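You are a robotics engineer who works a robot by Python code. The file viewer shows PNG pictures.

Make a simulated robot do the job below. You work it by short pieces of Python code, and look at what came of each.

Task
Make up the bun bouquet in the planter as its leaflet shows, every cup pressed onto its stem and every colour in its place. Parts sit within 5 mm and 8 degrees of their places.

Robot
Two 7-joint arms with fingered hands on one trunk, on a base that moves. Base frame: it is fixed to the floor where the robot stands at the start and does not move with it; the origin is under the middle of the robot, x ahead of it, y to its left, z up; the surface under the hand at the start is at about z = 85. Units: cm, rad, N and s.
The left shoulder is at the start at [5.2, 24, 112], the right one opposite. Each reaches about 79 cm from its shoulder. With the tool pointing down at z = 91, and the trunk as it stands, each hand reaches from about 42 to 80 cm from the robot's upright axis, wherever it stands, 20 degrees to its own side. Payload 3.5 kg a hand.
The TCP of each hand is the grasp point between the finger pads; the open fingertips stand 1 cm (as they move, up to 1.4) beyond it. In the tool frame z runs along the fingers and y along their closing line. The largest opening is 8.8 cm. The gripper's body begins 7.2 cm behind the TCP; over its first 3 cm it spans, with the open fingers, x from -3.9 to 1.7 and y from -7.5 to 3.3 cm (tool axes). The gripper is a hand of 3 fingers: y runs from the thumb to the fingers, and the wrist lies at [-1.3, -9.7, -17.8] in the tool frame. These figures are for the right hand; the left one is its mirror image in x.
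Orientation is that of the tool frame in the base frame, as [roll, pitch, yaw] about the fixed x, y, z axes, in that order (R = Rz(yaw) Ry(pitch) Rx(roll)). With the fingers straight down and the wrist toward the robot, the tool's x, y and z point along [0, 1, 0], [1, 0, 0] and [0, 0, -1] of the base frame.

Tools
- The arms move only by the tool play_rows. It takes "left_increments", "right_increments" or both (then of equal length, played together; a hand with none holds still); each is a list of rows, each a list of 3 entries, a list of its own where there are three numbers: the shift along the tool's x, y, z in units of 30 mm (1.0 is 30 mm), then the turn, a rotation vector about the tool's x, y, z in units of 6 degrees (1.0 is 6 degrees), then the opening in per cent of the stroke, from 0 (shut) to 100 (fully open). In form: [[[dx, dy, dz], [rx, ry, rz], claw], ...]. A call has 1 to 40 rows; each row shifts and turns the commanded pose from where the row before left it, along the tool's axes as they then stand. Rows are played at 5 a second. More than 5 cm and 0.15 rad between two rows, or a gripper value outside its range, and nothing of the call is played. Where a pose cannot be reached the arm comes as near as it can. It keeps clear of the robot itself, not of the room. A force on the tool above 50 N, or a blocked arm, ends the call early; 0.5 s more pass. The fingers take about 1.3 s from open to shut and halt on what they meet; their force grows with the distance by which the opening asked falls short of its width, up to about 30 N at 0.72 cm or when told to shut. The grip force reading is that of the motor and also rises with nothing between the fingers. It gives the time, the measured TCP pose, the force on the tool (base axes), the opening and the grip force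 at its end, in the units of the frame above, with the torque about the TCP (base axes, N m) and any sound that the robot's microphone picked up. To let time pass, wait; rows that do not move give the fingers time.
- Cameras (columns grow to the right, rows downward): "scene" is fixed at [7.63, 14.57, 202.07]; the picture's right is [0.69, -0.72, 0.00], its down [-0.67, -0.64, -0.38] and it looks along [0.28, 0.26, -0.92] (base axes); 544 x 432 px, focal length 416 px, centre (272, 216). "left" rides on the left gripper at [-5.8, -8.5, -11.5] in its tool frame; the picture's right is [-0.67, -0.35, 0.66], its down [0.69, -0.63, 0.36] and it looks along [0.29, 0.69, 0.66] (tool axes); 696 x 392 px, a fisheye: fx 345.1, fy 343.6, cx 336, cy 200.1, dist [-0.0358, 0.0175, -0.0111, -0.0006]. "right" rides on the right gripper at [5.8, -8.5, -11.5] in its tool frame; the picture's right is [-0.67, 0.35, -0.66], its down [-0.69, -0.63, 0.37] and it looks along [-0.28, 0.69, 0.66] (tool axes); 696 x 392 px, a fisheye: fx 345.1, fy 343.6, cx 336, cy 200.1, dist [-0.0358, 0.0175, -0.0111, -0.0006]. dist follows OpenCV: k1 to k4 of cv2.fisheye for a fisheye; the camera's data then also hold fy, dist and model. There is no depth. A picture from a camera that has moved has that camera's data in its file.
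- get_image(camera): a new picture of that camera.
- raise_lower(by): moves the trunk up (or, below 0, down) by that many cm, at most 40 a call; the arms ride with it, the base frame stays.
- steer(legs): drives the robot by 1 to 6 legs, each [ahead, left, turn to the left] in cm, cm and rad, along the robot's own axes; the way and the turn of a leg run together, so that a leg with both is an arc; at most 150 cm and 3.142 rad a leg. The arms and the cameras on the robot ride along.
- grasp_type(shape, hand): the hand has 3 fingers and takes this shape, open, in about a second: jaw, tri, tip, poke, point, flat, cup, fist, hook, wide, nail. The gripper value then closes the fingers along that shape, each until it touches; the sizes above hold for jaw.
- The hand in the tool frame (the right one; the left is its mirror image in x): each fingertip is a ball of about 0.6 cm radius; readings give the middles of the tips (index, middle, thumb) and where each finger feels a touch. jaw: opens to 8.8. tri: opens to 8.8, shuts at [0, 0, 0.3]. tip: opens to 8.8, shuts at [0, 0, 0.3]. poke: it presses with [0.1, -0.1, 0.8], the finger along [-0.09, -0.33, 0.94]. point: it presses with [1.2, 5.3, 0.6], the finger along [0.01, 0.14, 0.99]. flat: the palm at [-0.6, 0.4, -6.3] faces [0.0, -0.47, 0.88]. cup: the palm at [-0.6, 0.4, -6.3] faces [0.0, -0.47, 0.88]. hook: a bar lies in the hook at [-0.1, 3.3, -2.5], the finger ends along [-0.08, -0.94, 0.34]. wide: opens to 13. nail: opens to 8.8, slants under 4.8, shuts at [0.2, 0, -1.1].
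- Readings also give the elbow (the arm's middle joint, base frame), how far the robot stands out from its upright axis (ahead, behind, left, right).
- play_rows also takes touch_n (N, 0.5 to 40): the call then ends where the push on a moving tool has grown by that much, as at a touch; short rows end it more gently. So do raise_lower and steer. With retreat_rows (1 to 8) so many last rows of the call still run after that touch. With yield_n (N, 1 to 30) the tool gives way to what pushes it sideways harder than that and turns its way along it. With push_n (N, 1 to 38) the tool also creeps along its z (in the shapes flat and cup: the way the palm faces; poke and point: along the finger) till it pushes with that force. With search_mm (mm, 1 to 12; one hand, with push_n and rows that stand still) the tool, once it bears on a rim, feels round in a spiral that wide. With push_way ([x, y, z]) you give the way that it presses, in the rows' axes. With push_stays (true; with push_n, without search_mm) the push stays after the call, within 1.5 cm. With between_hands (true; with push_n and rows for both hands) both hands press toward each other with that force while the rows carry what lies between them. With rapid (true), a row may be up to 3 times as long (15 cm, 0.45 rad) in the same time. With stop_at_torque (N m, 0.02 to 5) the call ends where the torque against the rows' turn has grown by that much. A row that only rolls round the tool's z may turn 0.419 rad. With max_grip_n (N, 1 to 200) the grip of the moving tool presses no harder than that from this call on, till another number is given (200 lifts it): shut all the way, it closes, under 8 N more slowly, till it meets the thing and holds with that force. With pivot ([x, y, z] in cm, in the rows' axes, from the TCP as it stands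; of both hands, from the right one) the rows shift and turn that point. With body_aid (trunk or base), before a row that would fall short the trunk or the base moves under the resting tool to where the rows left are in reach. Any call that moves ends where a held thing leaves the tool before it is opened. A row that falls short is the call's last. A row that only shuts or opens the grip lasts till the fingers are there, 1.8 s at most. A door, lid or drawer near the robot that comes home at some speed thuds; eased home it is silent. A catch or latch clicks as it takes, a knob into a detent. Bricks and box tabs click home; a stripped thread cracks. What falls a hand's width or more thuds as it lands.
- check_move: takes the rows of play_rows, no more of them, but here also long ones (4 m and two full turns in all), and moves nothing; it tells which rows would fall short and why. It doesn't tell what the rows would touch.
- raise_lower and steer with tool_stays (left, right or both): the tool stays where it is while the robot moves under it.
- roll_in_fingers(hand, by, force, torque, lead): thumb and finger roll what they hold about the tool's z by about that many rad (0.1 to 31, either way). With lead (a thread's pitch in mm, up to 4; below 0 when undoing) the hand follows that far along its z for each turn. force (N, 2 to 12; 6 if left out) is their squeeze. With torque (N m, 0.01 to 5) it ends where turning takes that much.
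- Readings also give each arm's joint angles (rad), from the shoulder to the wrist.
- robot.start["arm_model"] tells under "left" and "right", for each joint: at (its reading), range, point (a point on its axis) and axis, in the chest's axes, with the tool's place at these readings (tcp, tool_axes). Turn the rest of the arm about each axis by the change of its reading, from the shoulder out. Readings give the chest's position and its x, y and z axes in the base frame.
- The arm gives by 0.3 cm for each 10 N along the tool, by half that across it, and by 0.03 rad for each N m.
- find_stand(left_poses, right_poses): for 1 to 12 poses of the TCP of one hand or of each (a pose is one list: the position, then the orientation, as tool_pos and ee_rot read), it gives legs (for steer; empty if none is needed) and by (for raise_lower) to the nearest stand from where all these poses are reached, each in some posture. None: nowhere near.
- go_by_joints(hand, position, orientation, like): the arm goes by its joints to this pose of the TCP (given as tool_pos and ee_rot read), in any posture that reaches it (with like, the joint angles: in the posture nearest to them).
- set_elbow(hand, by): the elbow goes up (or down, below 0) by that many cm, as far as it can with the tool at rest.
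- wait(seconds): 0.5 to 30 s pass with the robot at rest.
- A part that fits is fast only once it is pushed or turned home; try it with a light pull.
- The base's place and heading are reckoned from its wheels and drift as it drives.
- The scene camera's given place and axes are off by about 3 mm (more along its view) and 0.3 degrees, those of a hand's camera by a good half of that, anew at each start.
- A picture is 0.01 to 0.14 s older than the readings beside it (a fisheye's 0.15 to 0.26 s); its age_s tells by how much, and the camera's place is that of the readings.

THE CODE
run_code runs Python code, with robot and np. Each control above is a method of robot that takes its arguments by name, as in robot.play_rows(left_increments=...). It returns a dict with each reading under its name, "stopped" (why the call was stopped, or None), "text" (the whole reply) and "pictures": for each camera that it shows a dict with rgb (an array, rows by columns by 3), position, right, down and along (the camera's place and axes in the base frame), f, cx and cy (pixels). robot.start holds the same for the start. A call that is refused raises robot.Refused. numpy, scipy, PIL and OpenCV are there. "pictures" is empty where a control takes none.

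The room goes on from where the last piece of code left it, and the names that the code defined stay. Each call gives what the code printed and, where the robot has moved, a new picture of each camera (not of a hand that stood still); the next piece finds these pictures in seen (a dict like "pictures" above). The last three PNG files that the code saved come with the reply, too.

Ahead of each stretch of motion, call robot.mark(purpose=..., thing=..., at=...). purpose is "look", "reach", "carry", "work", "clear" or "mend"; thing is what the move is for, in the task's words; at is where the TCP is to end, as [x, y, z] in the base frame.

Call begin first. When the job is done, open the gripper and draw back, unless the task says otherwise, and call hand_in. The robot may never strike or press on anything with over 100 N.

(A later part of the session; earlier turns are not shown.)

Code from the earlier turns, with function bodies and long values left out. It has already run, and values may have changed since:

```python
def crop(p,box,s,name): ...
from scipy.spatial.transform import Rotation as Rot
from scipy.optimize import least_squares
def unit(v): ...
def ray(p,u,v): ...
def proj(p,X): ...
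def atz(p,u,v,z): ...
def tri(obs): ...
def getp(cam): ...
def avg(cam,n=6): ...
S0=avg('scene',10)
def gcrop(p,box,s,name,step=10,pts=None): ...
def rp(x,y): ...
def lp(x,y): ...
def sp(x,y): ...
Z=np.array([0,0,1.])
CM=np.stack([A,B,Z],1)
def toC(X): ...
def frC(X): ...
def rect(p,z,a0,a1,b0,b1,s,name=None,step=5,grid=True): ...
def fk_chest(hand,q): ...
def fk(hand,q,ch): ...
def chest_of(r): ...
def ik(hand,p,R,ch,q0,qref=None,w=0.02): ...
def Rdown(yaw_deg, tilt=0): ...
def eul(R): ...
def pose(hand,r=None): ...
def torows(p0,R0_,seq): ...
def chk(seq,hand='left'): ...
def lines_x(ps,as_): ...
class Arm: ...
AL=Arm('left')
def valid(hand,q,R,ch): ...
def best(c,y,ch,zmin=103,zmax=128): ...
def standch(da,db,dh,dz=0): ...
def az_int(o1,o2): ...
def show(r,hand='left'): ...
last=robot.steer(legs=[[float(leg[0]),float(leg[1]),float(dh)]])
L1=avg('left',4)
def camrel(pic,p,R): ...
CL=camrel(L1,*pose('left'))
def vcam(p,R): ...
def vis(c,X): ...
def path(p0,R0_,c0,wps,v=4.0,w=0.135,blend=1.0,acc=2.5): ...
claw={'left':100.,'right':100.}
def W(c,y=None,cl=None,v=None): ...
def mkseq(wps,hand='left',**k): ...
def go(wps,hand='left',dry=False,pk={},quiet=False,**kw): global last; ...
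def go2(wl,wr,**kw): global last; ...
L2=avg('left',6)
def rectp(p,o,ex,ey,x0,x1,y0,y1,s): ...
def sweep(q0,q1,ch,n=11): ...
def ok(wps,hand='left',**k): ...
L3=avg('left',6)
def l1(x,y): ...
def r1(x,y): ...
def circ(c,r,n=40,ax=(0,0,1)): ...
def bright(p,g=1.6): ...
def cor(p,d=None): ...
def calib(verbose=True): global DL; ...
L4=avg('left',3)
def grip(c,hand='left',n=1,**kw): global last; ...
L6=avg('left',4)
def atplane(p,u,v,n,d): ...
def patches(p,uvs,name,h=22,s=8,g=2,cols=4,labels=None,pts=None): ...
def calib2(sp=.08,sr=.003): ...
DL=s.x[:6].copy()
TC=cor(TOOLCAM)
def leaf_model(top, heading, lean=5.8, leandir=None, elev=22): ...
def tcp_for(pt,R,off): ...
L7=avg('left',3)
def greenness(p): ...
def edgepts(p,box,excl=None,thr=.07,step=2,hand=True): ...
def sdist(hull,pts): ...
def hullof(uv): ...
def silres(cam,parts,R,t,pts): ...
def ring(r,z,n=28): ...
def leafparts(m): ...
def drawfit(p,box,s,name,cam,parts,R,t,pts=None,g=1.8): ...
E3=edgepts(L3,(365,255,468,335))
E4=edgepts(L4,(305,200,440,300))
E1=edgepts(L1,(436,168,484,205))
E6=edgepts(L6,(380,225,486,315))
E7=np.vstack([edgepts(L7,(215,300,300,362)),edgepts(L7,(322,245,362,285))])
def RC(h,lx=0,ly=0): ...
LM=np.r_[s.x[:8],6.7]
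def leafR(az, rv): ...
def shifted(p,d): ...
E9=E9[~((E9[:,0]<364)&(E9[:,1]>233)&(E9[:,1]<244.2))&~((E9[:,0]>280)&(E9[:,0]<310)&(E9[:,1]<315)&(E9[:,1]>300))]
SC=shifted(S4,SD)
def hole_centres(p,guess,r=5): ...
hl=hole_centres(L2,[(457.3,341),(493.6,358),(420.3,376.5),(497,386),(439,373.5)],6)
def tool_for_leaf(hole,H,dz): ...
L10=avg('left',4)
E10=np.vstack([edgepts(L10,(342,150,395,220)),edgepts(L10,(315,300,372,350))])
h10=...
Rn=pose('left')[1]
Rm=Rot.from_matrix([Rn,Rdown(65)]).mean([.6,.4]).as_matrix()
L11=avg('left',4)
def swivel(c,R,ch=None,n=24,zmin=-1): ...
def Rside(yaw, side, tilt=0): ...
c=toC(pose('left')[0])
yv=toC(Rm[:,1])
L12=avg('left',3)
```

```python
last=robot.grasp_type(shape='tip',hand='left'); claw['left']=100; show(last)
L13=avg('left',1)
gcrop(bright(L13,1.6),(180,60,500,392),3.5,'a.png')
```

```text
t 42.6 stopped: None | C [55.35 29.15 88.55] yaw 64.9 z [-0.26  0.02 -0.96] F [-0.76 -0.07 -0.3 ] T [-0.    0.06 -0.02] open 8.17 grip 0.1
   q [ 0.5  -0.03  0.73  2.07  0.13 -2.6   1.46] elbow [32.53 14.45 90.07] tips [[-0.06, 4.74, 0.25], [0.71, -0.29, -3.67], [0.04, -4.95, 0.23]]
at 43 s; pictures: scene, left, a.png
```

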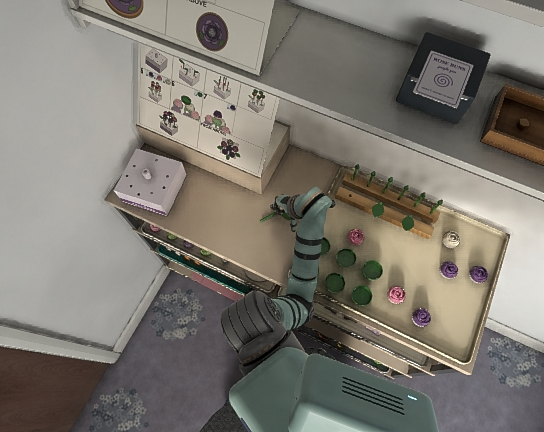

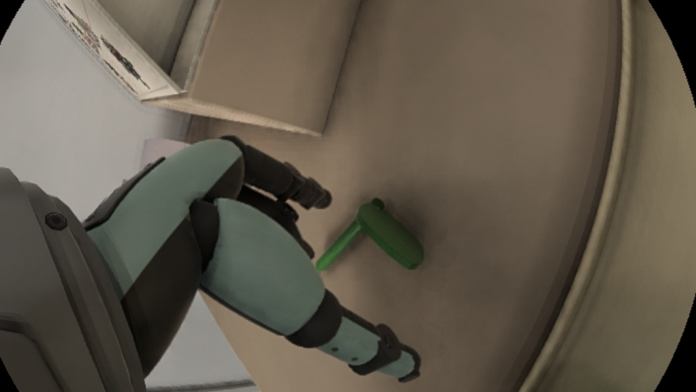

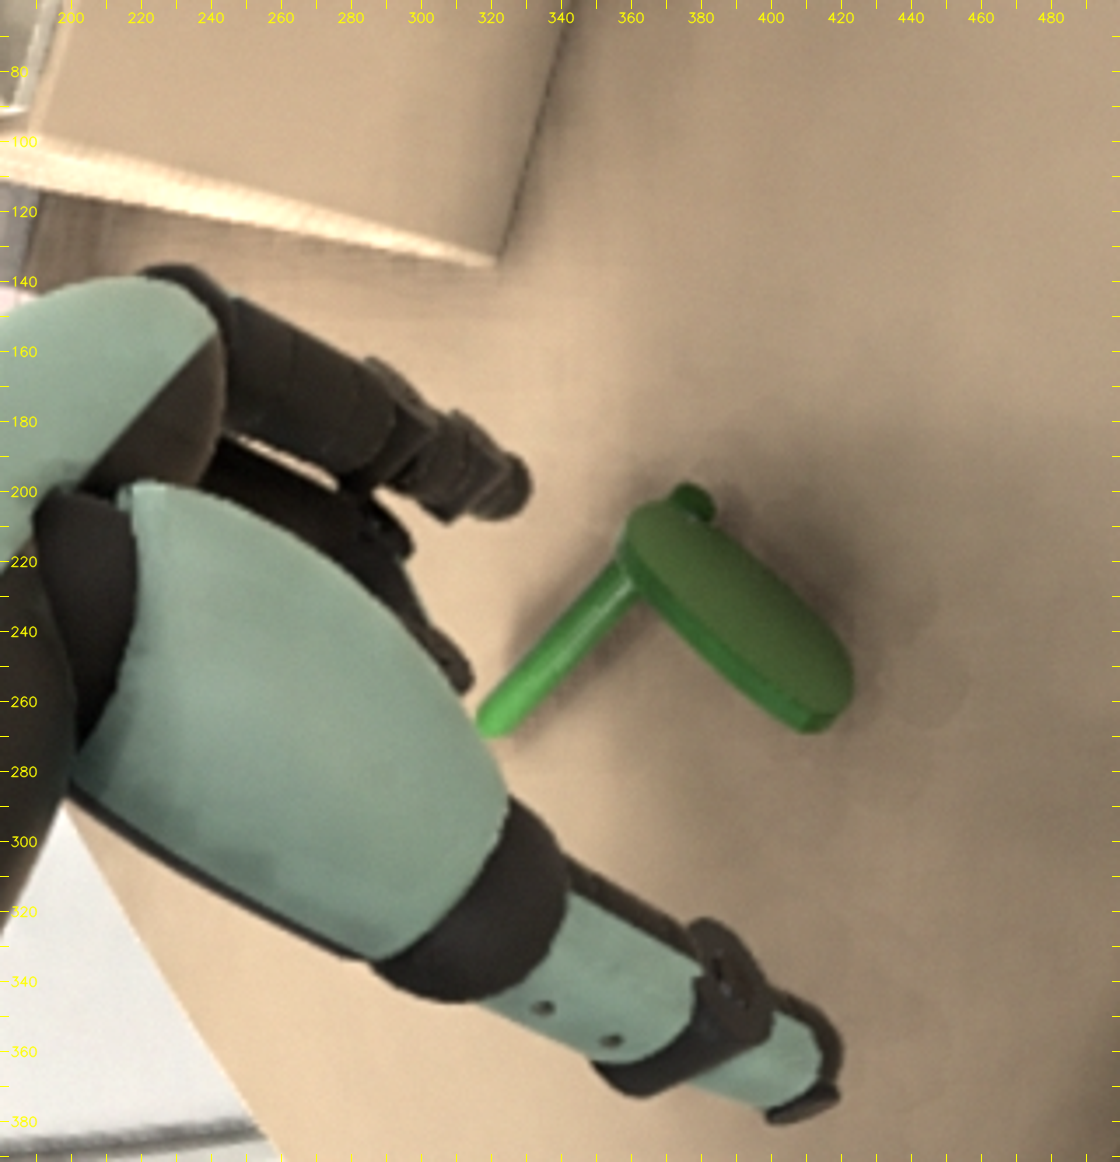

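```python
L13=avg('left',5); S7=avg('scene',8)
def leafparts(m):
    L,el,w,pw,z0,s0,sk,r,SL,th=m[:10]; tl,tr=(m[10],m[11]) if len(m)>10 else (.45,.55)
    u=np.linspace(0,1,31); ww=np.nan_to_num(w*np.abs(np.sin(np.pi*u**sk))**pw)
    bx=np.array([np.cos(el),0,np.sin(el)]); bn=np.array([-np.sin(el),0,np.cos(el)]); c=np.outer(s0+u*L,bx)+[0,0,z0]
    bl=np.vstack([c+sg*np.outer(ww,[0,1,0])+t*bn for sg in (1,-1) for t in (-th/2,th/2)])
    return [bl,np.vstack([ring(r,0),ring(r,-SL+tl),ring(r*tr,-SL)])]
E13=edgepts(L13,(312,190,430,276),step=2); E13=E13[E13[:,0]>318]
E12=None
touch9=np.array([[-0.21,0.85,-1.03],[0.33,1.23,-0.77]]); touch10=np.array([[-0.16,0.71,-0.84],[0.63,1.08,-0.71]])
def lying(h,roll,pitch,sgn):
    # stalk's foot points to heading h; blade raised by roll on the side sgn (+1: left of the foot direction)
    d=np.array([np.cos(h),np.sin(h),0]); l=np.cross(Z,d)*sgn; zl=-d; xl=l*np.cos(roll)+Z*np.sin(roll)
    return CM@Rot.from_rotvec(np.cross(Z,d)*pitch).as_matrix()@np.stack([xl,np.cross(zl,xl),zl],1)
tp=toC(atz(cor(L13),377,203,85.7)); ft=toC(atz(cor(L13),319,266,85.7)); print(tp,ft,np.linalg.norm(tp-ft)); h0=np.arctan2((ft-tp)[1],(ft-tp)[0])
def f(x):
    m=x[:12]; parts=leafparts(m); r=[]
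    for sl,pics in ((slice(12,18),((L1,E1,0),(L3,E3,1),(L4,E4,2))),(slice(18,24),((L6,E6,3),(L7,E7,4)))):
        y=x[sl]; R=RC(y[3],y[4],y[5]); t=frC(y[:3])
        for p,E,i in pics: r.append(silres(cor(p),parts,R,t+x[24+3*i:27+3*i],E)/.5)
    r.append(x[24:39]/.06); r.append([(x[14]-x[20])/.03,(x[14]-92.1)/.15])
    y=x[39:45]; R=lying(y[3],y[4],y[5],1); t=frC(y[:3]); r.append(silres(cor(L13),parts,R,t,E13)/.5)
    zb=(parts[0]@R.T+t)[:,2].min(); zs=(parts[1][28:]@R.T+t)[:,2].min(); r.append([(zb-zs)/.02])
    for y,E,tc in ((x[45:51],E9,touch9),(x[51:57],E10,touch10)):
        R=leafR(y[3],[y[4],y[5],0]); d=(tc-y[:3])@R; r+= [silres(TC,parts,R,y[:3],E)/.5,(np.hypot(d[:,0],d[:,1])-.35)/.2]
    return np.concatenate(r)
x0=np.r_[LM[:9],.35,.45,.55,69.75,13.59,92.15,179,.02,-.05,70.4,13.49,92.14,183.5,.05,-.04,np.zeros(15),tp,h0,.6,0,.64,.67,-2.42,-.58,-.15,-.42,1.2,0,-1.5,-.48,-.75,-1.04]
s=least_squares(f,x0,loss='soft_l1',x_scale=np.r_[[.1]*12,[.1,.1,.1,2,.03,.03]*2,[.05]*15,[.1,.1,.1,.03,.03,.03]*3],max_nfev=40)
print(s.x[:12],np.degrees(s.x[1]),'\n',s.x[12:24],'\n',s.x[39:42],np.degrees(s.x[42:45]),s.x[45:],np.sqrt(np.mean(s.fun**2)))
LM=s.x[:12].copy(); y=s.x[39:45]; Rly=lying(y[3],y[4],y[5],1); tly=frC(y[:3]); print('table z',(np.vstack(leafparts(LM))@Rly.T+tly)[:,2].min())
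drawfit(L13,(300,185,440,285),8,'a.png',cor(L13),leafparts(LM),Rly,tly,E13)
drawfit(S7,(250,190,295,235),16,'b.png',SC,leafparts(LM),Rly,tly,None,g=1.3)
```

```text
[57.88 31.14 85.7 ] [52.83 34.36 85.7 ] 5.989465809457788
[ 5.89  0.36  1.71  0.77 -0.39 -0.13  1.02  0.35  6.6   0.4   0.4   0.48] 20.431507576909393 
 [ 69.72  13.68  92.03 180.32   0.01  -0.06  70.37  13.56  92.02 184.97   0.03  -0.06] 
 [57.95 31.02 85.71] [145.6   25.14   2.51] [ 0.72  0.9  -2.15 -0.64 -0.12 -0.45  1.28 -0.2  -1.47 -0.48 -0.73 -1.11] 0.7631981035998817
table z 85.05471986481787
at 50 s; pictures: a.png, b.png
```

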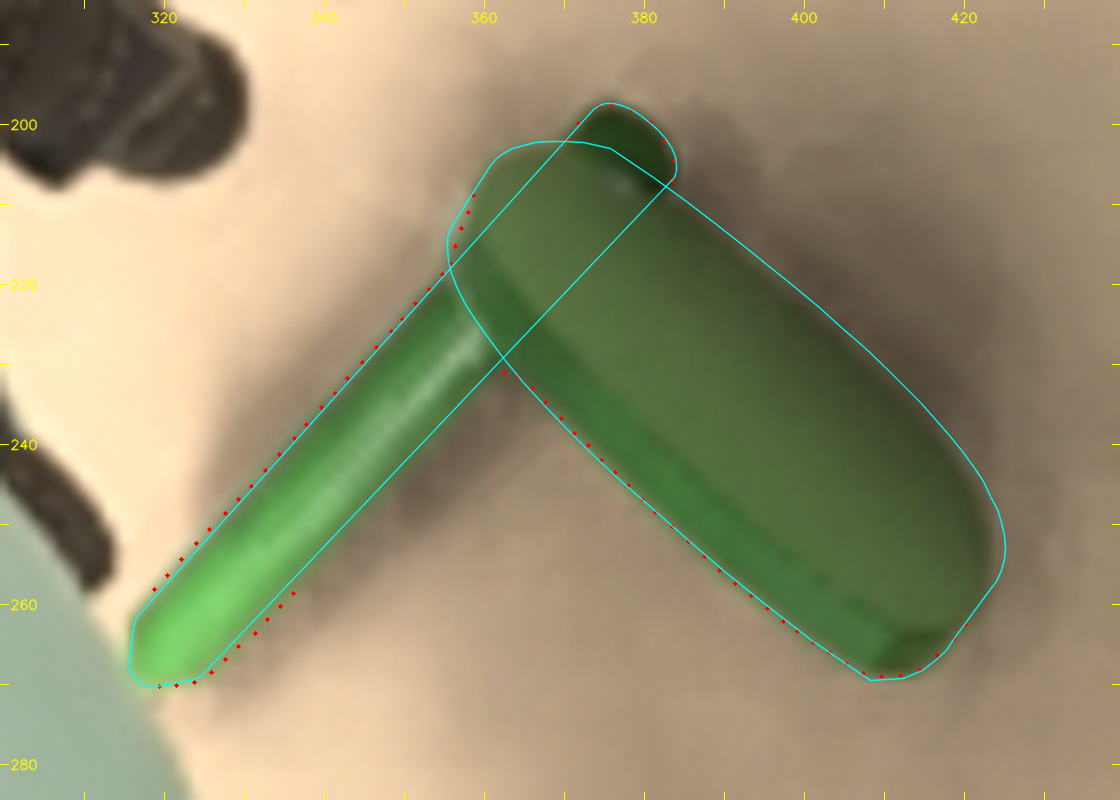

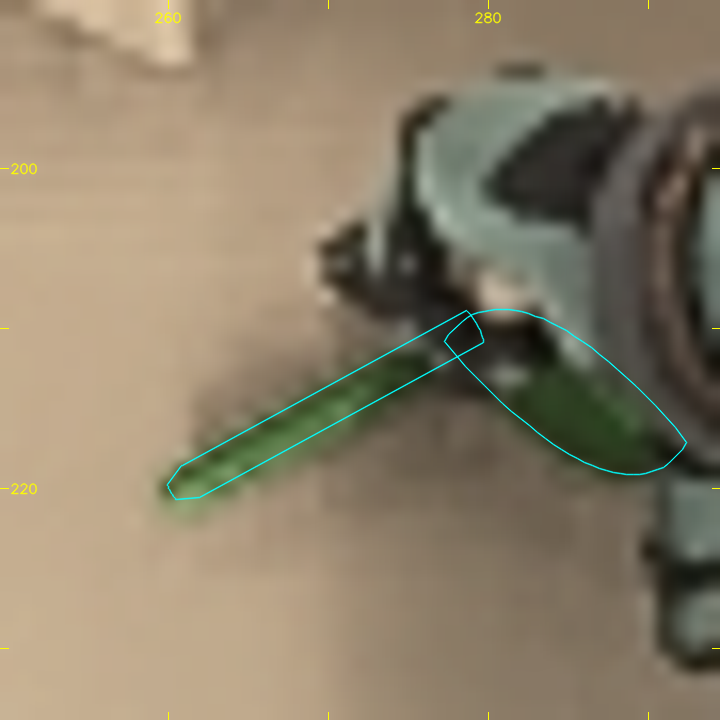

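```python
HOLE=dict(B=(53.94,70.39),BR=(50.8,64.65),FR=(44.0,66.0),BL=(49.34,75.33),lR=(47.09,63.57),lF=(41.9,69.0),lL=(45.55,75.4),C=(48.24,69.77))
# rigid pattern fit
ang=dict(B=0,BR=-72,FR=-144,FL=144,BL=72,lR=-108,lF=180,lL=108)
def pattern(x):
    o={k:np.array([x[0]+(x[4] if k[0]=='l' else x[3])*np.cos(np.radians(a+x[2])),x[1]+(x[4] if k[0]=='l' else x[3])*np.sin(np.radians(a+x[2])),x[5]]) for k,a in ang.items()}
    o['C']=np.array([x[0],x[1],x[6]]); return o
PO=[(L10,dict(zip(['B','BR','FR','BL','lR','lF','lL','C'],h10))),(L2,dict(zip(['B','BR','BL','lR','C'],hl)))]
def fitplanter(x0):
    def f(x):
        H=pattern(x); r=[]
        for i,(p,o) in enumerate(PO):
            e=x[7+6*i:13+6*i]; c=cor(p,DL+e); r.append(e/np.r_[[.06]*3,[.003]*3])
            for k,uv in o.items(): r.append((proj(c,frC(H[k]))-uv)/.3)
        return np.concatenate(r)
    s=least_squares(f,np.r_[x0,np.zeros(6*len(PO))],x_scale=np.r_[[.1]*7,([.1]*3+[.003]*3)*len(PO)]); print('planter',s.x[:7],'rms',np.sqrt(np.mean(s.fun**2))); return s.x[:7]
PX=fitplanter([48.2,69.8,6.8,5.75,6.3,92.7,95.7]); HOLE=pattern(PX); print(HOLE)
print('wall',[toC(atz(cor(L10),u,v,0)) for u,v in [(440,382),(480,352)]],toC(atz(S0,158,280,0)),toC(atz(S0,150,270,8)))
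wc,e=tri([(cor(L2),268,78),(cor(L3),372,4)]); d1=toC(ray(cor(L3),420,60)); print(toC(atz(cor(L2),437,335,85.05)),toC(atz(cor(L10),384,24,85.05)))
d=toC(ray(cor(L2),285,92)); o=toC(L2['position']); print('wall corner',o+d*(81-o[0])/d[0])
for side in (-25,-30):
    Rg=Rside(55.6,side); Pg=tly+Rly@np.array([0,0,-3.4]); pg=Pg-Rg@np.array([0,0,.25])
    Rrel=Rg.T@Rly; trel=Rg.T@(tly-pg); print('pinch',toC(Pg),'wrist',toC(pg+Rg@AL.wt),'cam',toC(pg+Rg@CL[0]))
    for k,H in (('lR',258.8),('lF',186.8)):
        R=RC(H)@Rrel.T; p=frC(HOLE[k]+[0,0,LM[8]-2.5])-R@trel; print(k,toC(p),'z',toC(R[:,2]),'y',toC(R[:,1]),'wrist',toC(p+R@AL.wt),'cam',toC(p+R@CL[0]))
        print(chk([(toC(pg)+[0,0,2],Rg),(toC(pg),Rg),(toC(pg)+[0,0,10],Rg),(toC(p)+[0,-8,8],R),(toC(p)+[0,0,5],R),(toC(p),R)]).split('\n')[0])
for y in (85,75): print(y,chk([((62,20,100),y),((70.3,-4.4,97),y),((70.3,-4.4,90),y)]).split('\n')[0])
```

```text
planter [48.24 69.69  7.21  5.76  6.36 92.82 95.84] rms 0.36226098045035904
{'B': array([53.95, 70.42, 92.82]), 'BR': array([50.69, 64.49, 92.82]), 'FR': array([44.04, 65.75, 92.82]), 'FL': array([43.19, 72.47, 92.82]), 'BL': array([49.32, 75.35, 92.82]), 'lR': array([47.05, 63.45, 92.82]), 'lF': array([41.93, 68.9 , 92.82]), 'lL': array([45.53, 75.45, 92.82]), 'C': array([48.24, 69.69, 95.84])}
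wall [array([-56.32, 105.74,   0.  ]), array([-30.65,  93.1 ,  -0.  ])] [31.82 83.98  0.  ] [33.5  87.16  8.  ]
[60.33 81.25 85.05] [60.91 81.73 85.05]
wall corner [ 81.    81.37 128.9 ]
pinch [55.15 32.94 85.56] wrist [ 55.01  21.29 102.44] cam [58.91 20.1  93.85]
lR [46.83 63.39 93.63] z [ 0.86  0.21 -0.46] y [-0.24  0.97  0.  ] wrist [ 33.3   50.05 100.72] cam [ 41.49  53.34 104.23]
every row is in reach
lF [41.81 69.08 93.63] z [ 0.47 -0.75 -0.46] y [0.85 0.53 0.  ] wrist [ 24.93  77.83 100.72] cam [ 30.6   71.06 104.23]
left hand would fall short: row 5, 6 (row 5: the arm is stretched; short by 1.5 cm and 0.0 rad; the last pose is in reach with the trunk moved by -5.0 cm; with body_aid the robot looks for a place from which the rows are in reach)
pinch [55.15 32.94 85.56] wrist [ 56.2   20.47 101.81] cam [59.47 19.71 92.92]
lR [46.84 63.4  93.65] z [ 0.82  0.2  -0.54] y [-0.24  0.97  0.  ] wrist [ 33.97  50.21 102.14] cam [ 42.43  53.57 104.87]
every row is in reach
lF [41.82 69.08 93.65] z [ 0.45 -0.72 -0.54] y [0.85 0.53 0.  ] wrist [ 25.3   77.25 102.14] cam [ 31.11  70.24 104.87]
left hand would fall short: row 5, 6 (row 5: the arm is stretched; short by 0.5 cm and 0.0 rad; another posture of the arm reaches the last pose; with body_aid the robot looks for a place from which the rows are in reach)
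85 every row is in reach
75 every row is in reach
at 54 s; pictures: scene
```

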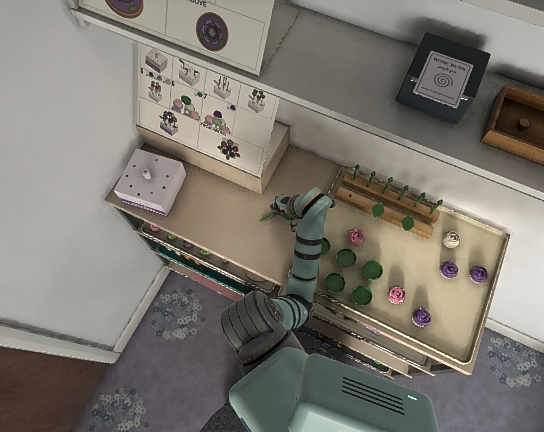

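```python
Rg=Rside(55.6,-31); Pg=tly+Rly@np.array([0,0,-3.3]); pg=toC(Pg-Rg@np.array([0,0,.25])); print(pg)
swivel(pg,Rg)
robot.mark(purpose='mend',thing='first leaf, new pinch on its stalk',at=list(map(float,frC(pg))))
last=robot.set_elbow(hand='left',by=12); show(last)
```

```text
[55.33 32.81 85.78]
   [ 0.41  1.36 -0.66  1.9   1.96 -2.65  2.91] [ 40.68  42.46 110.68] 0.09
   [ 0.75  1.5  -1.14  1.91  1.86 -2.29  2.78] [ 43.07  41.23 115.96] 0.22
   [ 1.24  1.52 -1.76  1.92  1.81 -2.    2.71] [ 45.25  38.73 120.56] 0.30
   [ 1.65  1.43 -2.3   1.91  1.79 -1.72  2.65] [ 47.24  35.04 124.49] 0.26
   [ 1.79  1.34 -2.52  1.9   1.8  -1.57  2.61] [ 48.17  32.6  126.23] 0.05
   [ 1.79  0.04  2.52  1.9  -2.25 -0.4   0.55] [ 45.    -0.18 118.25] 0.05
   [ 1.69 -0.08  2.37  1.9  -1.89 -0.55  0.35] [ 43.24  -1.64 114.7 ] 0.20
   [ 1.5  -0.22  2.1   1.91 -1.54 -0.82  0.29] [ 40.33  -2.38 108.81] 0.18
   [ 1.27 -0.31  1.81  1.92 -1.29 -1.1   0.34] [ 37.63  -1.32 103.31] 0.09
   [ 1.03 -0.32  1.5   1.92 -1.07 -1.37  0.44] [35.25  1.23 98.38] 0.08
   [ 0.79 -0.28  1.2   1.92 -0.84 -1.66  0.59] [33.29  5.09 94.23] 0.13
   [ 0.59 -0.17  0.93  1.91 -0.58 -1.95  0.79] [31.86  9.97 91.13] 0.23
   [ 0.44 -0.03  0.71  1.9  -0.25 -2.25  1.06] [31.05 15.47 89.28] 0.37
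   [ 0.32  0.14  0.52  1.89  0.18 -2.59  1.43] [30.87 21.13 88.79] 0.27
t 55.8 stopped: None | C [55.33 29.1  88.55] yaw 64.8 z [-0.26  0.02 -0.96] F [-0.51  0.06  0.6 ] T [ 0.04 -0.    0.01] open 8.11 grip 0.0
   q [ 0.75 -0.23  1.05  2.08 -0.44 -2.09  0.93] elbow [33.62  6.54 93.35] tips [[-0.05, 4.73, 0.23], [0.77, -0.2, -3.97], [-0.03, -5.06, 0.12]]
   > left hand out of reach, approached as far as the arm can: row 1
at 56 s; pictures: scene
```

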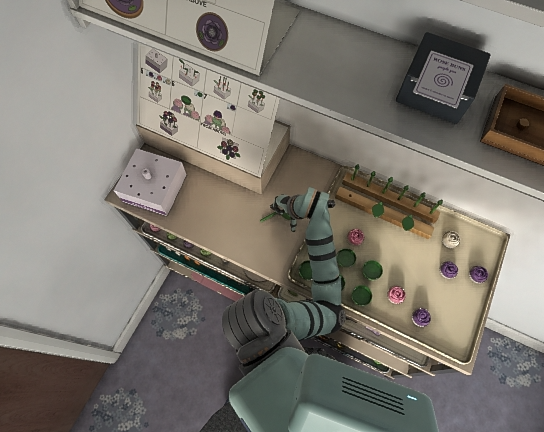

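```python
def links(q,ch):
    p,R,pts,ax=fk('left',q,ch); Wp=pts[5]; fa=ax[4]*np.sign(ax[4]@(pts[3]-Wp)); Ef=Wp+fa*(fa@(pts[3]-Wp))
    ua=ax[2]*np.sign(ax[2]@(pts[3]-pts[2])); Eu=pts[2]+ua*(ua@(pts[3]-pts[2]))
    return dict(fore=np.linspace(Wp,Ef+(Wp-Ef)*.12,12),upper=np.linspace(pts[2],Eu+(pts[2]-Eu)*.15,8),elbow=pts[3][None]+np.outer([-1,1],ax[3]))
RAD=dict(fore=4.0,upper=4.3,elbow=4.3)
def boxd(X,lo,hi): return np.linalg.norm(np.maximum(0,np.maximum(np.array(lo)-X,X-np.array(hi))),axis=-1)
OBST=dict(counter=((37.4,-33,0),(81,82,85.1)),tray=((39.5,-32,85),(81,21,87.3)),cups=((41,-3.7,85),(55.2,18.5,88.3)),stand=((60.3,39,85),(81,82,96)),wall=((-12,81.7,0),(90,99,200)),planter=((39.5,61,85),(57,78.5,93)),shelf=((61,-40,134),(82,82,140)))
def clear(q,ch):
    L=links(q,ch); o=[(boxd(toC(L[k]),*b).min()-RAD[k],k,n) for k in L for n,b in OBST.items()]; m=min(o); return '%.1f %s-%s'%m
ch=chest_of(last); q=np.array(last['left_joint angles']); L_=links(q,ch); print(clear(q,ch))
S8=avg('scene',3)
pts=np.vstack([proj(SC,circ(c,RAD[k],24,c-SC['position'])) for k in L_ for c in L_[k][::(3 if k!='elbow' else 1)]])
gcrop(bright(S8,1.3),(220,170,390,370),5.5,'a.png',pts=pts)
for dz in (0,5,8,11):
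    ch2=(ch[0]+np.array([-.36*dz*np.cos(.158),.36*dz*np.sin(.158),1.07*dz]),Rot.from_rotvec(ch[1][:,1]*-.012*dz).as_matrix()@ch[1]); print('trunk',dz)
    for q_,e,m in zip(*AL.sols(frC(pg),Rg,ch2,24)):
        if m>0 and toC(e)[2]<104 and valid('left',q_,Rg,ch2):
            q2,err=ik('left',frC(pg),Rg,ch2,q_,w=.5); print('   ',toC(fk('left',q2,ch2)[2][3]),clear(q2,ch2))
```

```text
2.2 fore-cups
trunk 0
    [ 37.71  -1.39 103.34] 9.4 fore-cups
    [35.33  1.14 98.41] 5.0 fore-cups
    [33.36  4.96 94.27] 2.0 fore-cups
    [31.91  9.81 91.16] 0.3 fore-cups
    [31.07 15.29 89.32] -0.8 fore-cups
    [30.84 20.94 88.82] -0.9 fore-tray
trunk 5
    [ 32.31   4.82 100.88] 7.3 fore-cups
    [30.48  8.8  97.67] 5.1 fore-cups
    [29.29 13.56 95.45] 3.8 fore-cups
    [28.78 18.71 94.37] 3.2 fore-cups
    [28.95 23.87 94.46] 3.8 fore-tray
    [29.73 28.65 95.61] 5.6 fore-counter
trunk 8
    [ 31.65  34.6  102.54] 9.6 fore-cups
    [ 30.31   8.49 101.82] 8.0 fore-cups
    [28.9  12.68 99.46] 6.4 fore-cups
    [28.17 17.36 98.08] 5.6 fore-cups
    [28.13 22.19 97.75] 5.8 fore-cups
    [28.75 26.84 98.45] 7.2 fore-tray
    [ 29.94  31.03 100.07] 9.2 fore-cups
trunk 11
    [ 28.09  16.16 102.1 ] 8.1 fore-cups
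    [ 27.8   20.51 101.4 ] 7.8 fore-cups
    [ 28.16  24.83 101.61] 8.6 fore-cups
    [ 29.13  28.85 102.71] 9.5 fore-cups
at 59 s; pictures: a.png
```

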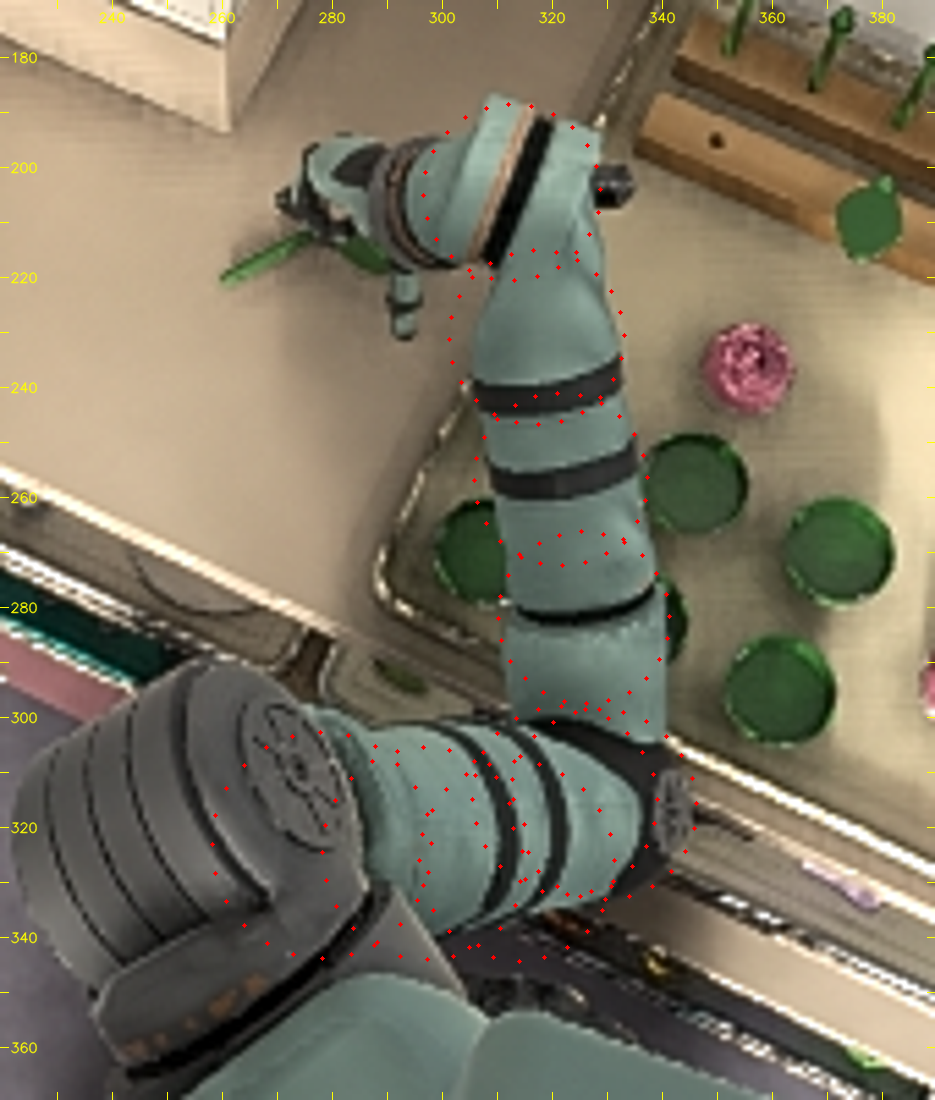

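```python
last=robot.raise_lower(by=4,tool_stays='left'); show(last)
go([(pg+[0,0,1.8],Rg,24,1.5)])
print(clear(np.array(last['left_joint angles']),chest_of(last)))
L14=avg('left',3)
drawfit(L14,(270,170,470,350),6,'a.png',cor(L14),leafparts(LM),Rly,tly,None)
```

```text
t 61.9 stopped: None | C [55.33 29.08 88.5 ] yaw 64.9 z [-0.26  0.03 -0.96] F [-0.26  0.82  0.3 ] T [-0.01 -0.01  0.  ] open 8.11 grip 0.1
   q [ 0.72 -0.25  1.06  2.04 -0.45 -2.03  0.95] elbow [32.77  6.7  95.03] tips [[-0.05, 4.73, 0.23], [0.77, -0.2, -3.97], [0.04, -5.14, 0.17]]
   > left hand out of reach, approached as far as the arm can: row 1
t 64.0 stopped: None | C [55.34 32.73 87.57] yaw 55.5 z [-0.42  0.29 -0.86] F [-0.22 -0.35  0.8 ] T [0.02 0.02 0.  ] open 2.25 grip 6.3
   q [ 0.45 -0.06  0.74  1.9  -0.33 -2.18  0.99] elbow [31.09 14.61 91.33] tips [[-0.03, 1.87, 0.37], [0.65, -0.34, -3.92], [0.04, -1.91, 0.35]]
   > left joints allow a turn about the tool's z of: [4.538, -1.745]
1.2 fore-cups
at 64 s; pictures: scene, right, left, a.png
```

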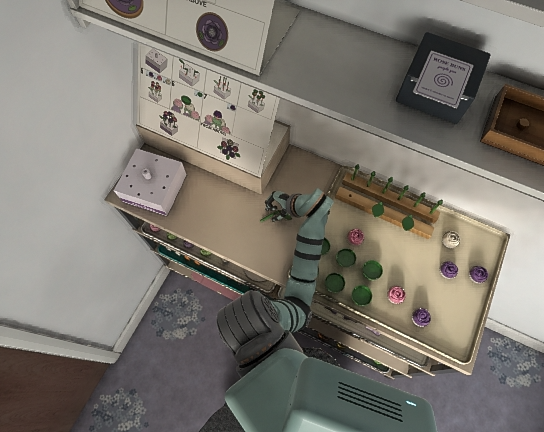

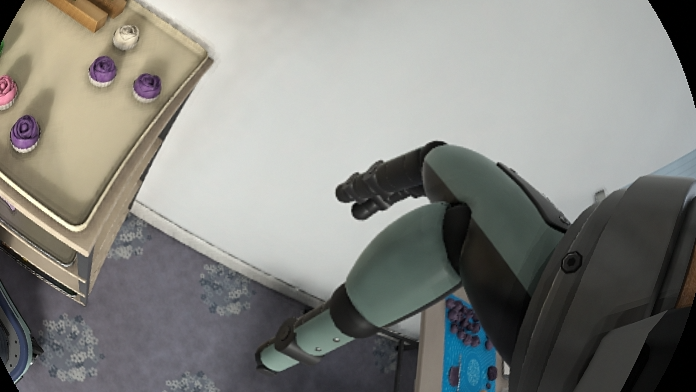

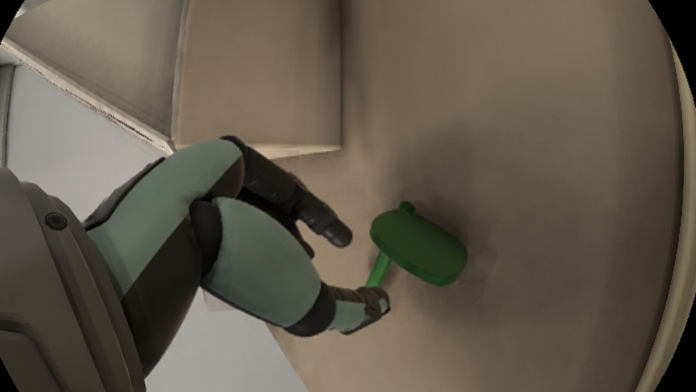

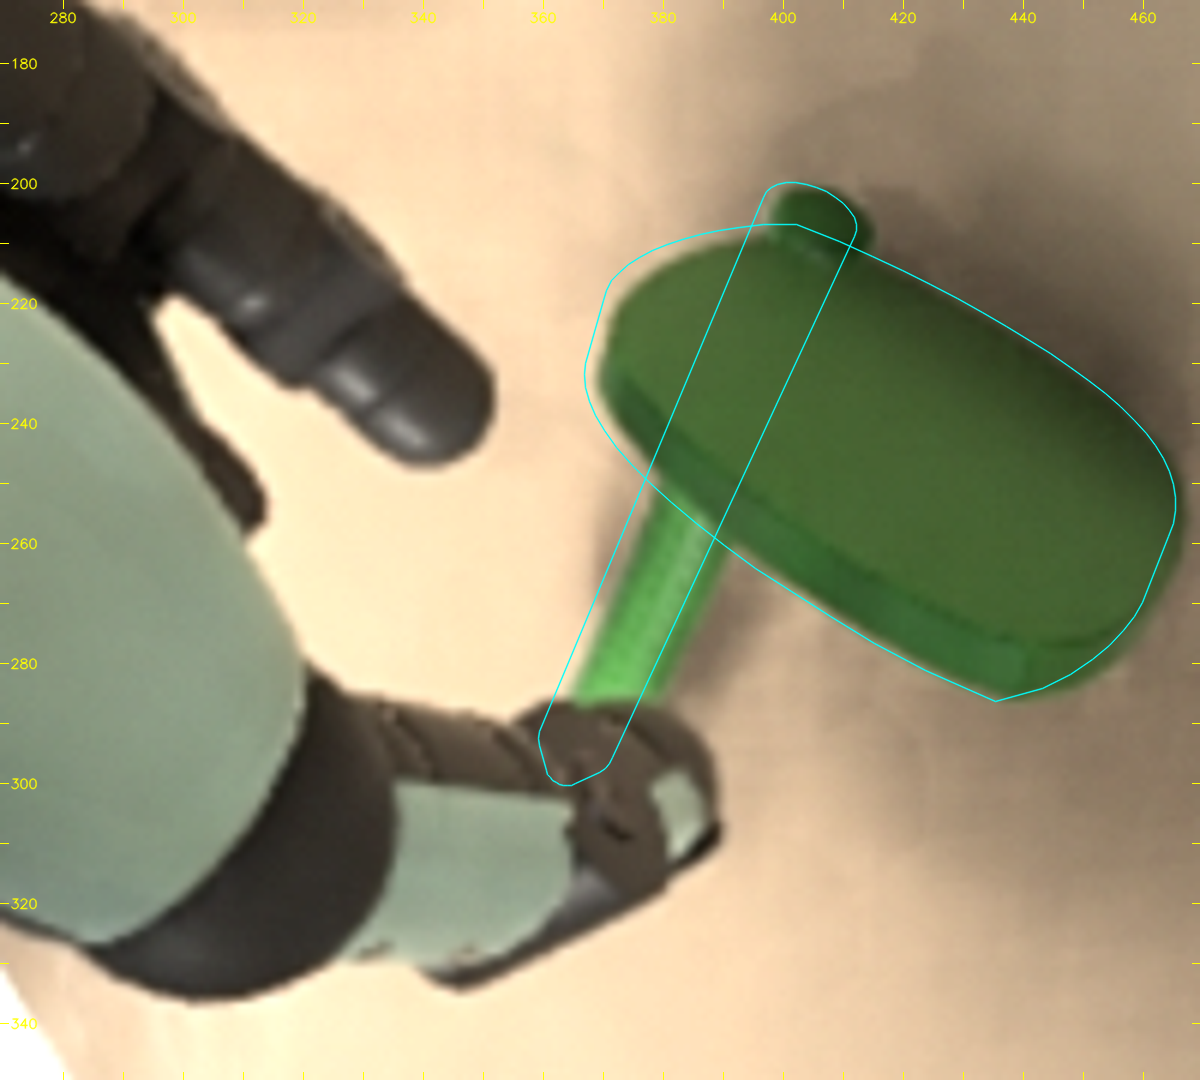

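```python
print(last['chest position'],last['trunk travel left (down, up)'])
last=robot.raise_lower(by=2.5,tool_stays='left'); show(last); print(last['chest position'],clear(np.array(last['left_joint angles']),chest_of(last)))
L14=avg('left',4)
E14=edgepts(L14,(362,192,475,292),step=2); E14=E14[(E14[:,1]<283)|(E14[:,0]>400)]
E13b=E13
def f(x):
    R=lying(x[3],x[4],x[5],1); t=frC(x[:3]); parts=leafparts(LM)
    zb=(parts[0]@R.T+t)[:,2].min(); zs=(parts[1][28:]@R.T+t)[:,2].min()
    return np.r_[silres(cor(L14),parts,R,t,E14)/.5,silres(cor(L13),parts,R,t+x[6:9],E13)/.5,x[6:9]/.07,(zb-zs)/.03,(zs-85.05)/.15]
s=least_squares(f,np.r_[toC(tly),np.radians([145.6,25,2.5]),0,0,0],loss='soft_l1',x_scale=[.1]*3+[.03]*3+[.05]*3); y=s.x; print(y[:3],np.degrees(y[3:6]),y[6:],s.fun[-2:])
Rly=lying(y[3],y[4],y[5],1); tly=frC(y[:3]); Pg=tly+Rly@np.array([0,0,-3.3]); print(toC(Pg))
drawfit(L14,(270,170,480,350),6,'a.png',cor(L14),leafparts(LM),Rly,tly,E14)
```

```text
[4.98, 3.11, 119.21] [-26.9, 18.6]
t 65.1 stopped: None | C [55.45 32.77 87.49] yaw 55.5 z [-0.42  0.29 -0.86] F [-0.85 -0.36  0.3 ] T [-0.03 -0.01 -0.01] open 1.93 grip 0.0
   q [ 0.42 -0.07  0.73  1.83 -0.34 -2.13  1.04] elbow [30.21 15.17 93.72] tips [[0.02, 1.54, 0.38], [0.65, -0.34, -3.92], [-0.03, -1.64, 0.26]]
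[4.53, 3.06, 121.48] 2.8 fore-cups
[57.99 31.08 85.86] [145.67  25.63   1.99] [-0.01 -0.12 -0.1 ] [-2.76  1.62]
[55.26 32.94 85.74]
at 65 s; pictures: scene, right, left, a.png
```

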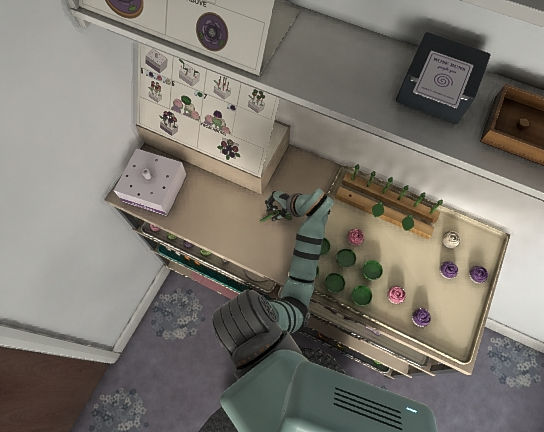

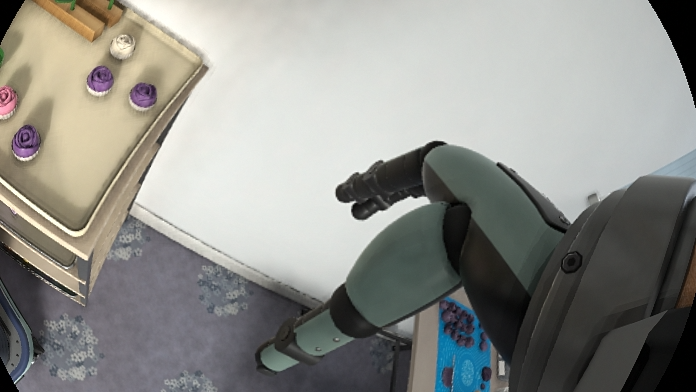

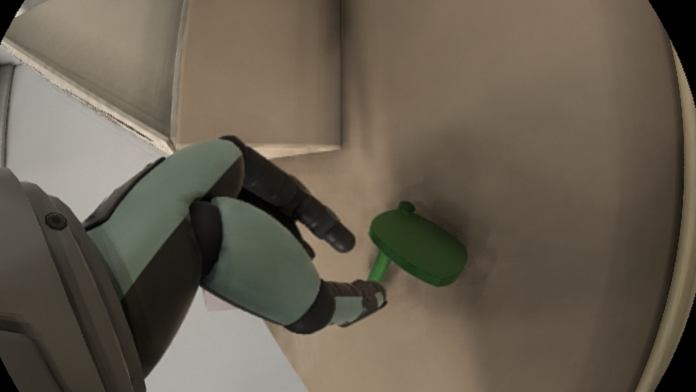

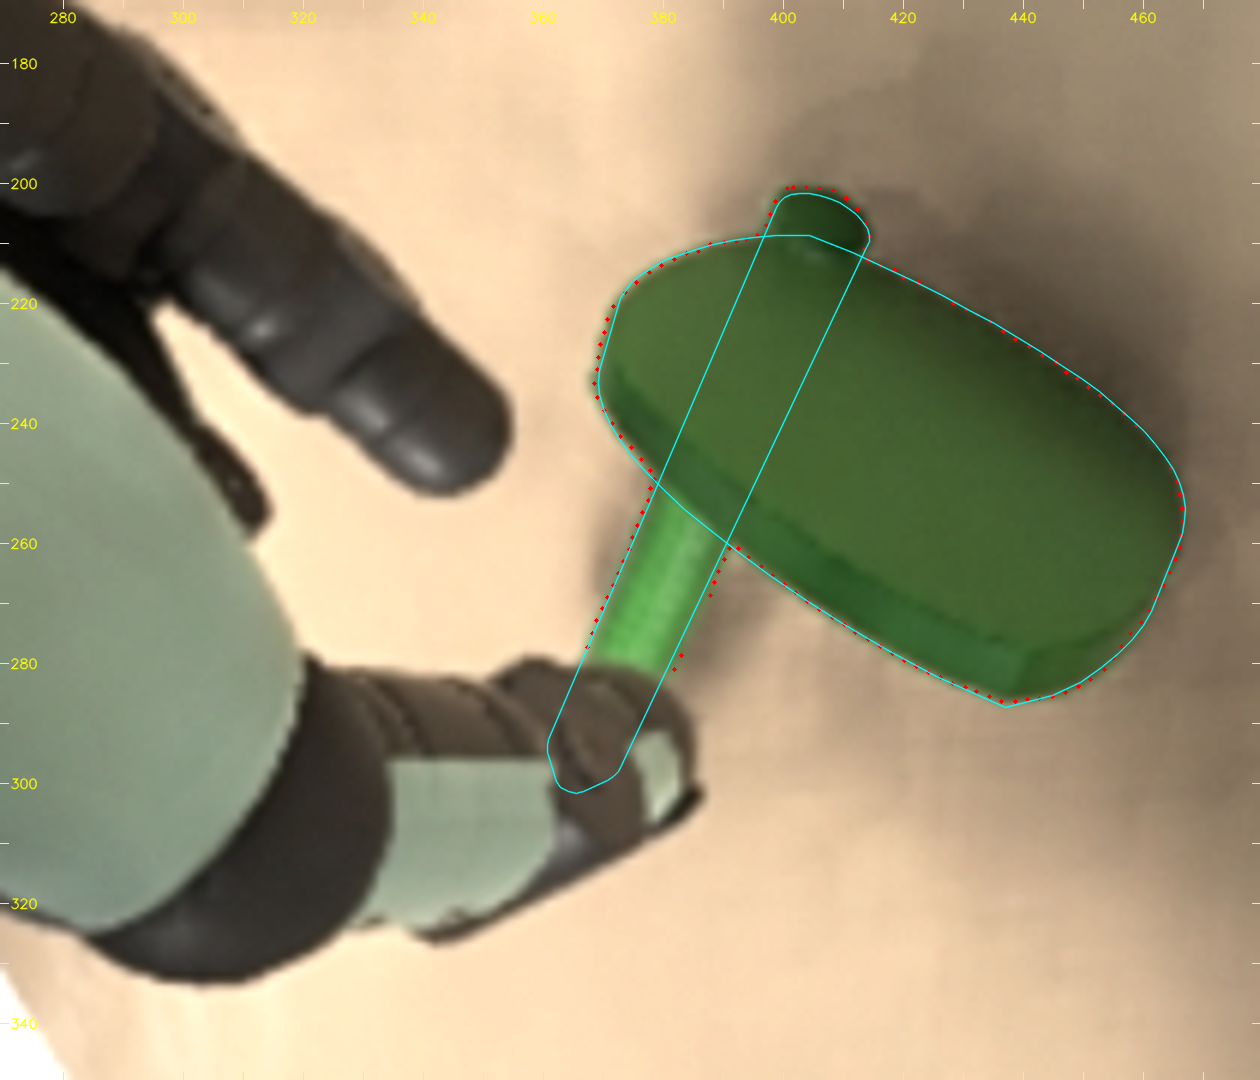

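```python
go([((55.39,32.85,86.4),Rg,22,.6),((55.39,32.85,85.6),Rg,22,.2)],touch_n=1.5)
L15=avg('left',2)
drawfit(L15,(270,140,480,350),5,'a.png',cor(L15),leafparts(LM),Rly,tly,None)
```

```text
t 67.1 stopped: stopped in row 7 (left hand): the force on the tool changed by as much as was asked; the commanded pose now lies on the row's line, as far along as the tool got | C [55.31 32.72 86.03] yaw 55.5 z [-0.43  0.29 -0.86] F [0.06 0.51 0.7 ] T [ 0.01 -0.03 -0.03] open 1.9 grip 0.0
   q [ 0.36 -0.02  0.66  1.78 -0.24 -2.17  1.15] elbow [29.1  16.97 93.21] tips [[0.0, 1.51, 0.39], [0.65, -0.34, -3.92], [-0.03, -1.64, 0.26]]
   > left_touch: [[-0.22, 1.68, 1.07], -, -]
   > left joints allow a turn about the tool's z of: [4.538, -1.571]
   > stopped in row 7 (left hand): the force on the tool changed by as much as was asked; the commanded pose now lies on the row's line, as far along as the tool got
at 67 s; pictures: scene, left, a.png
```

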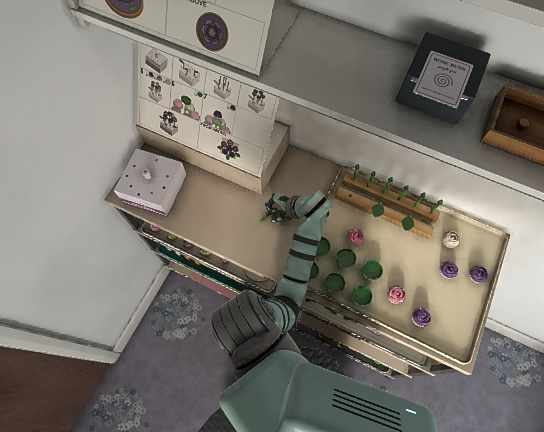

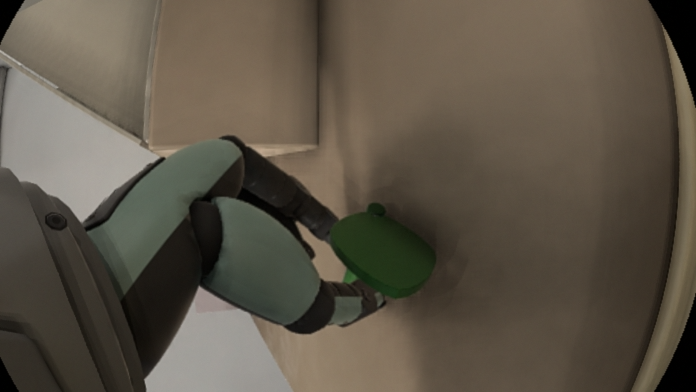

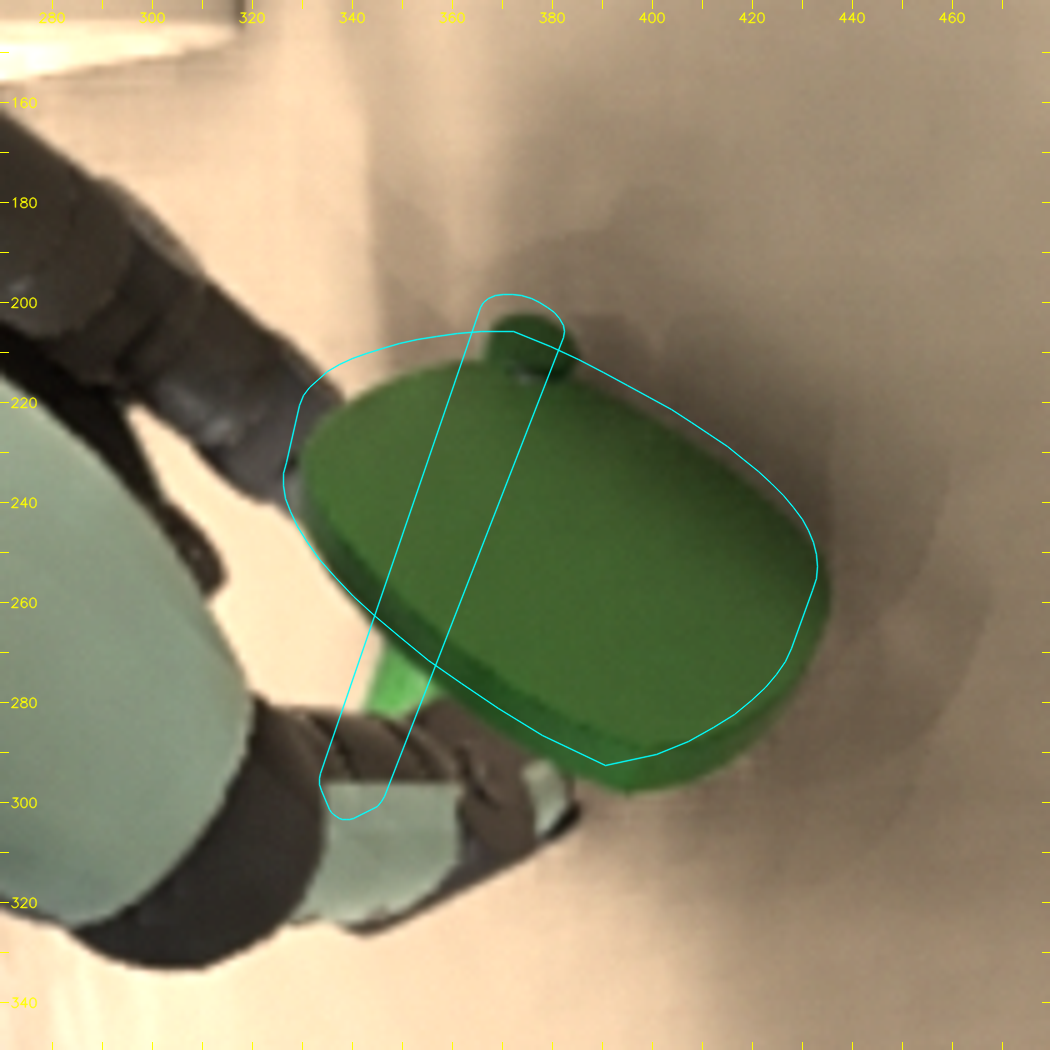

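```python
L15=avg('left',3)
E15=edgepts(L15,(325,196,445,304),step=2); E15=E15[~((E15[:,0]<392)&(E15[:,1]>272))&~((E15[:,0]<342)&(E15[:,1]<240))]
def f(x):
    R=lying(x[3],x[4],x[5],1); t=frC(x[:3]); parts=leafparts(LM)
    zb=(parts[0]@R.T+t)[:,2].min(); zs=(parts[1][28:]@R.T+t)[:,2].min()
    return np.r_[silres(cor(L15),parts,R,t,E15)/.7,silres(cor(L14),parts,R,t+x[9:12],E14)/.7,silres(cor(L13),parts,R,t+x[6:9],E13)/.7,x[6:12]/.07,(zb-zs)/.03,(zs-85.0)/wz]
p,R=pose('left')
for wz in (1,.02):
    s=least_squares(f,np.r_[toC(tly),np.radians([145.6,25,2.5]),np.zeros(6)],loss='soft_l1',x_scale=[.1]*3+[.03]*3+[.05]*6); y=s.x; print('%.0f'%s.cost,y[:3],np.degrees(y[3:6]),y[6:],s.fun[-2:]*[.03,wz])
    Rly=lying(y[3],y[4],y[5],1); tly=frC(y[:3]); Pg=tly+Rly@np.array([0,0,-3.3]); print(toC(Pg),R.T@(Pg-p))
```

```text
67 [57.77 31.12 85.7 ] [145.64  25.51   2.02] [ 0.17 -0.04 -0.    0.21  0.04  0.15] [-0.08  0.13]
[55.05 32.98 85.58] [0.09 0.07 0.57]
72 [57.76 31.15 85.68] [145.6   25.39   2.14] [ 0.18 -0.05 -0.    0.22  0.04  0.15] [-0.07  0.1 ]
[55.04 33.01 85.56] [0.09 0.09 0.6 ]
at 67 s; pictures: none, as the robot has not moved
```

```python
c=toC(pose('left')[0])
go([(c+[0.02,0.05,-.2],None,22,.2)],pk=dict(blend=.5))
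grip(0,max_grip_n=5)
L16=avg('left',2)
drawfit(L16,(270,140,480,350),5,'a.png',cor(L16),leafparts(LM),Rly,tly,None)
```

```text
t 68.0 stopped: None | C [55.27 32.89 86.  ] yaw 55.5 z [-0.43  0.29 -0.86] F [ 0.52 -1.    3.3 ] T [0.03 0.01 0.01] open 1.97 grip 6.7
   q [ 0.35 -0.02  0.66  1.78 -0.24 -2.17  1.15] elbow [29.23 17.28 93.32] tips [[0.02, 1.51, 0.33], [0.72, -0.2, -3.98], [-0.03, -1.64, 0.26]]
   > left_touch: [[-0.22, 1.68, 1.0], -, -]
   > left joints allow a turn about the tool's z of: [4.538, -1.571]
t 68.7 stopped: None | C [55.21 32.96 85.95] yaw 55.5 z [-0.43  0.29 -0.86] F [0.47 0.48 3.5 ] T [-0.02 -0.04 -0.01] open 1.44 grip 4.6
   q [ 0.35 -0.02  0.66  1.77 -0.24 -2.17  1.15] elbow [29.12 17.18 93.17] tips [[-0.13, 0.88, 0.27], [0.7, -0.27, -4.47], [0.0, -0.8, 0.09]]
   > left_touch: [[-0.27, 0.9, 0.73], -, [-0.15, -0.49, 0.38]]
   > left joints allow a turn about the tool's z of: [4.538, -1.571]
at 69 s; pictures: scene, left, a.png
```

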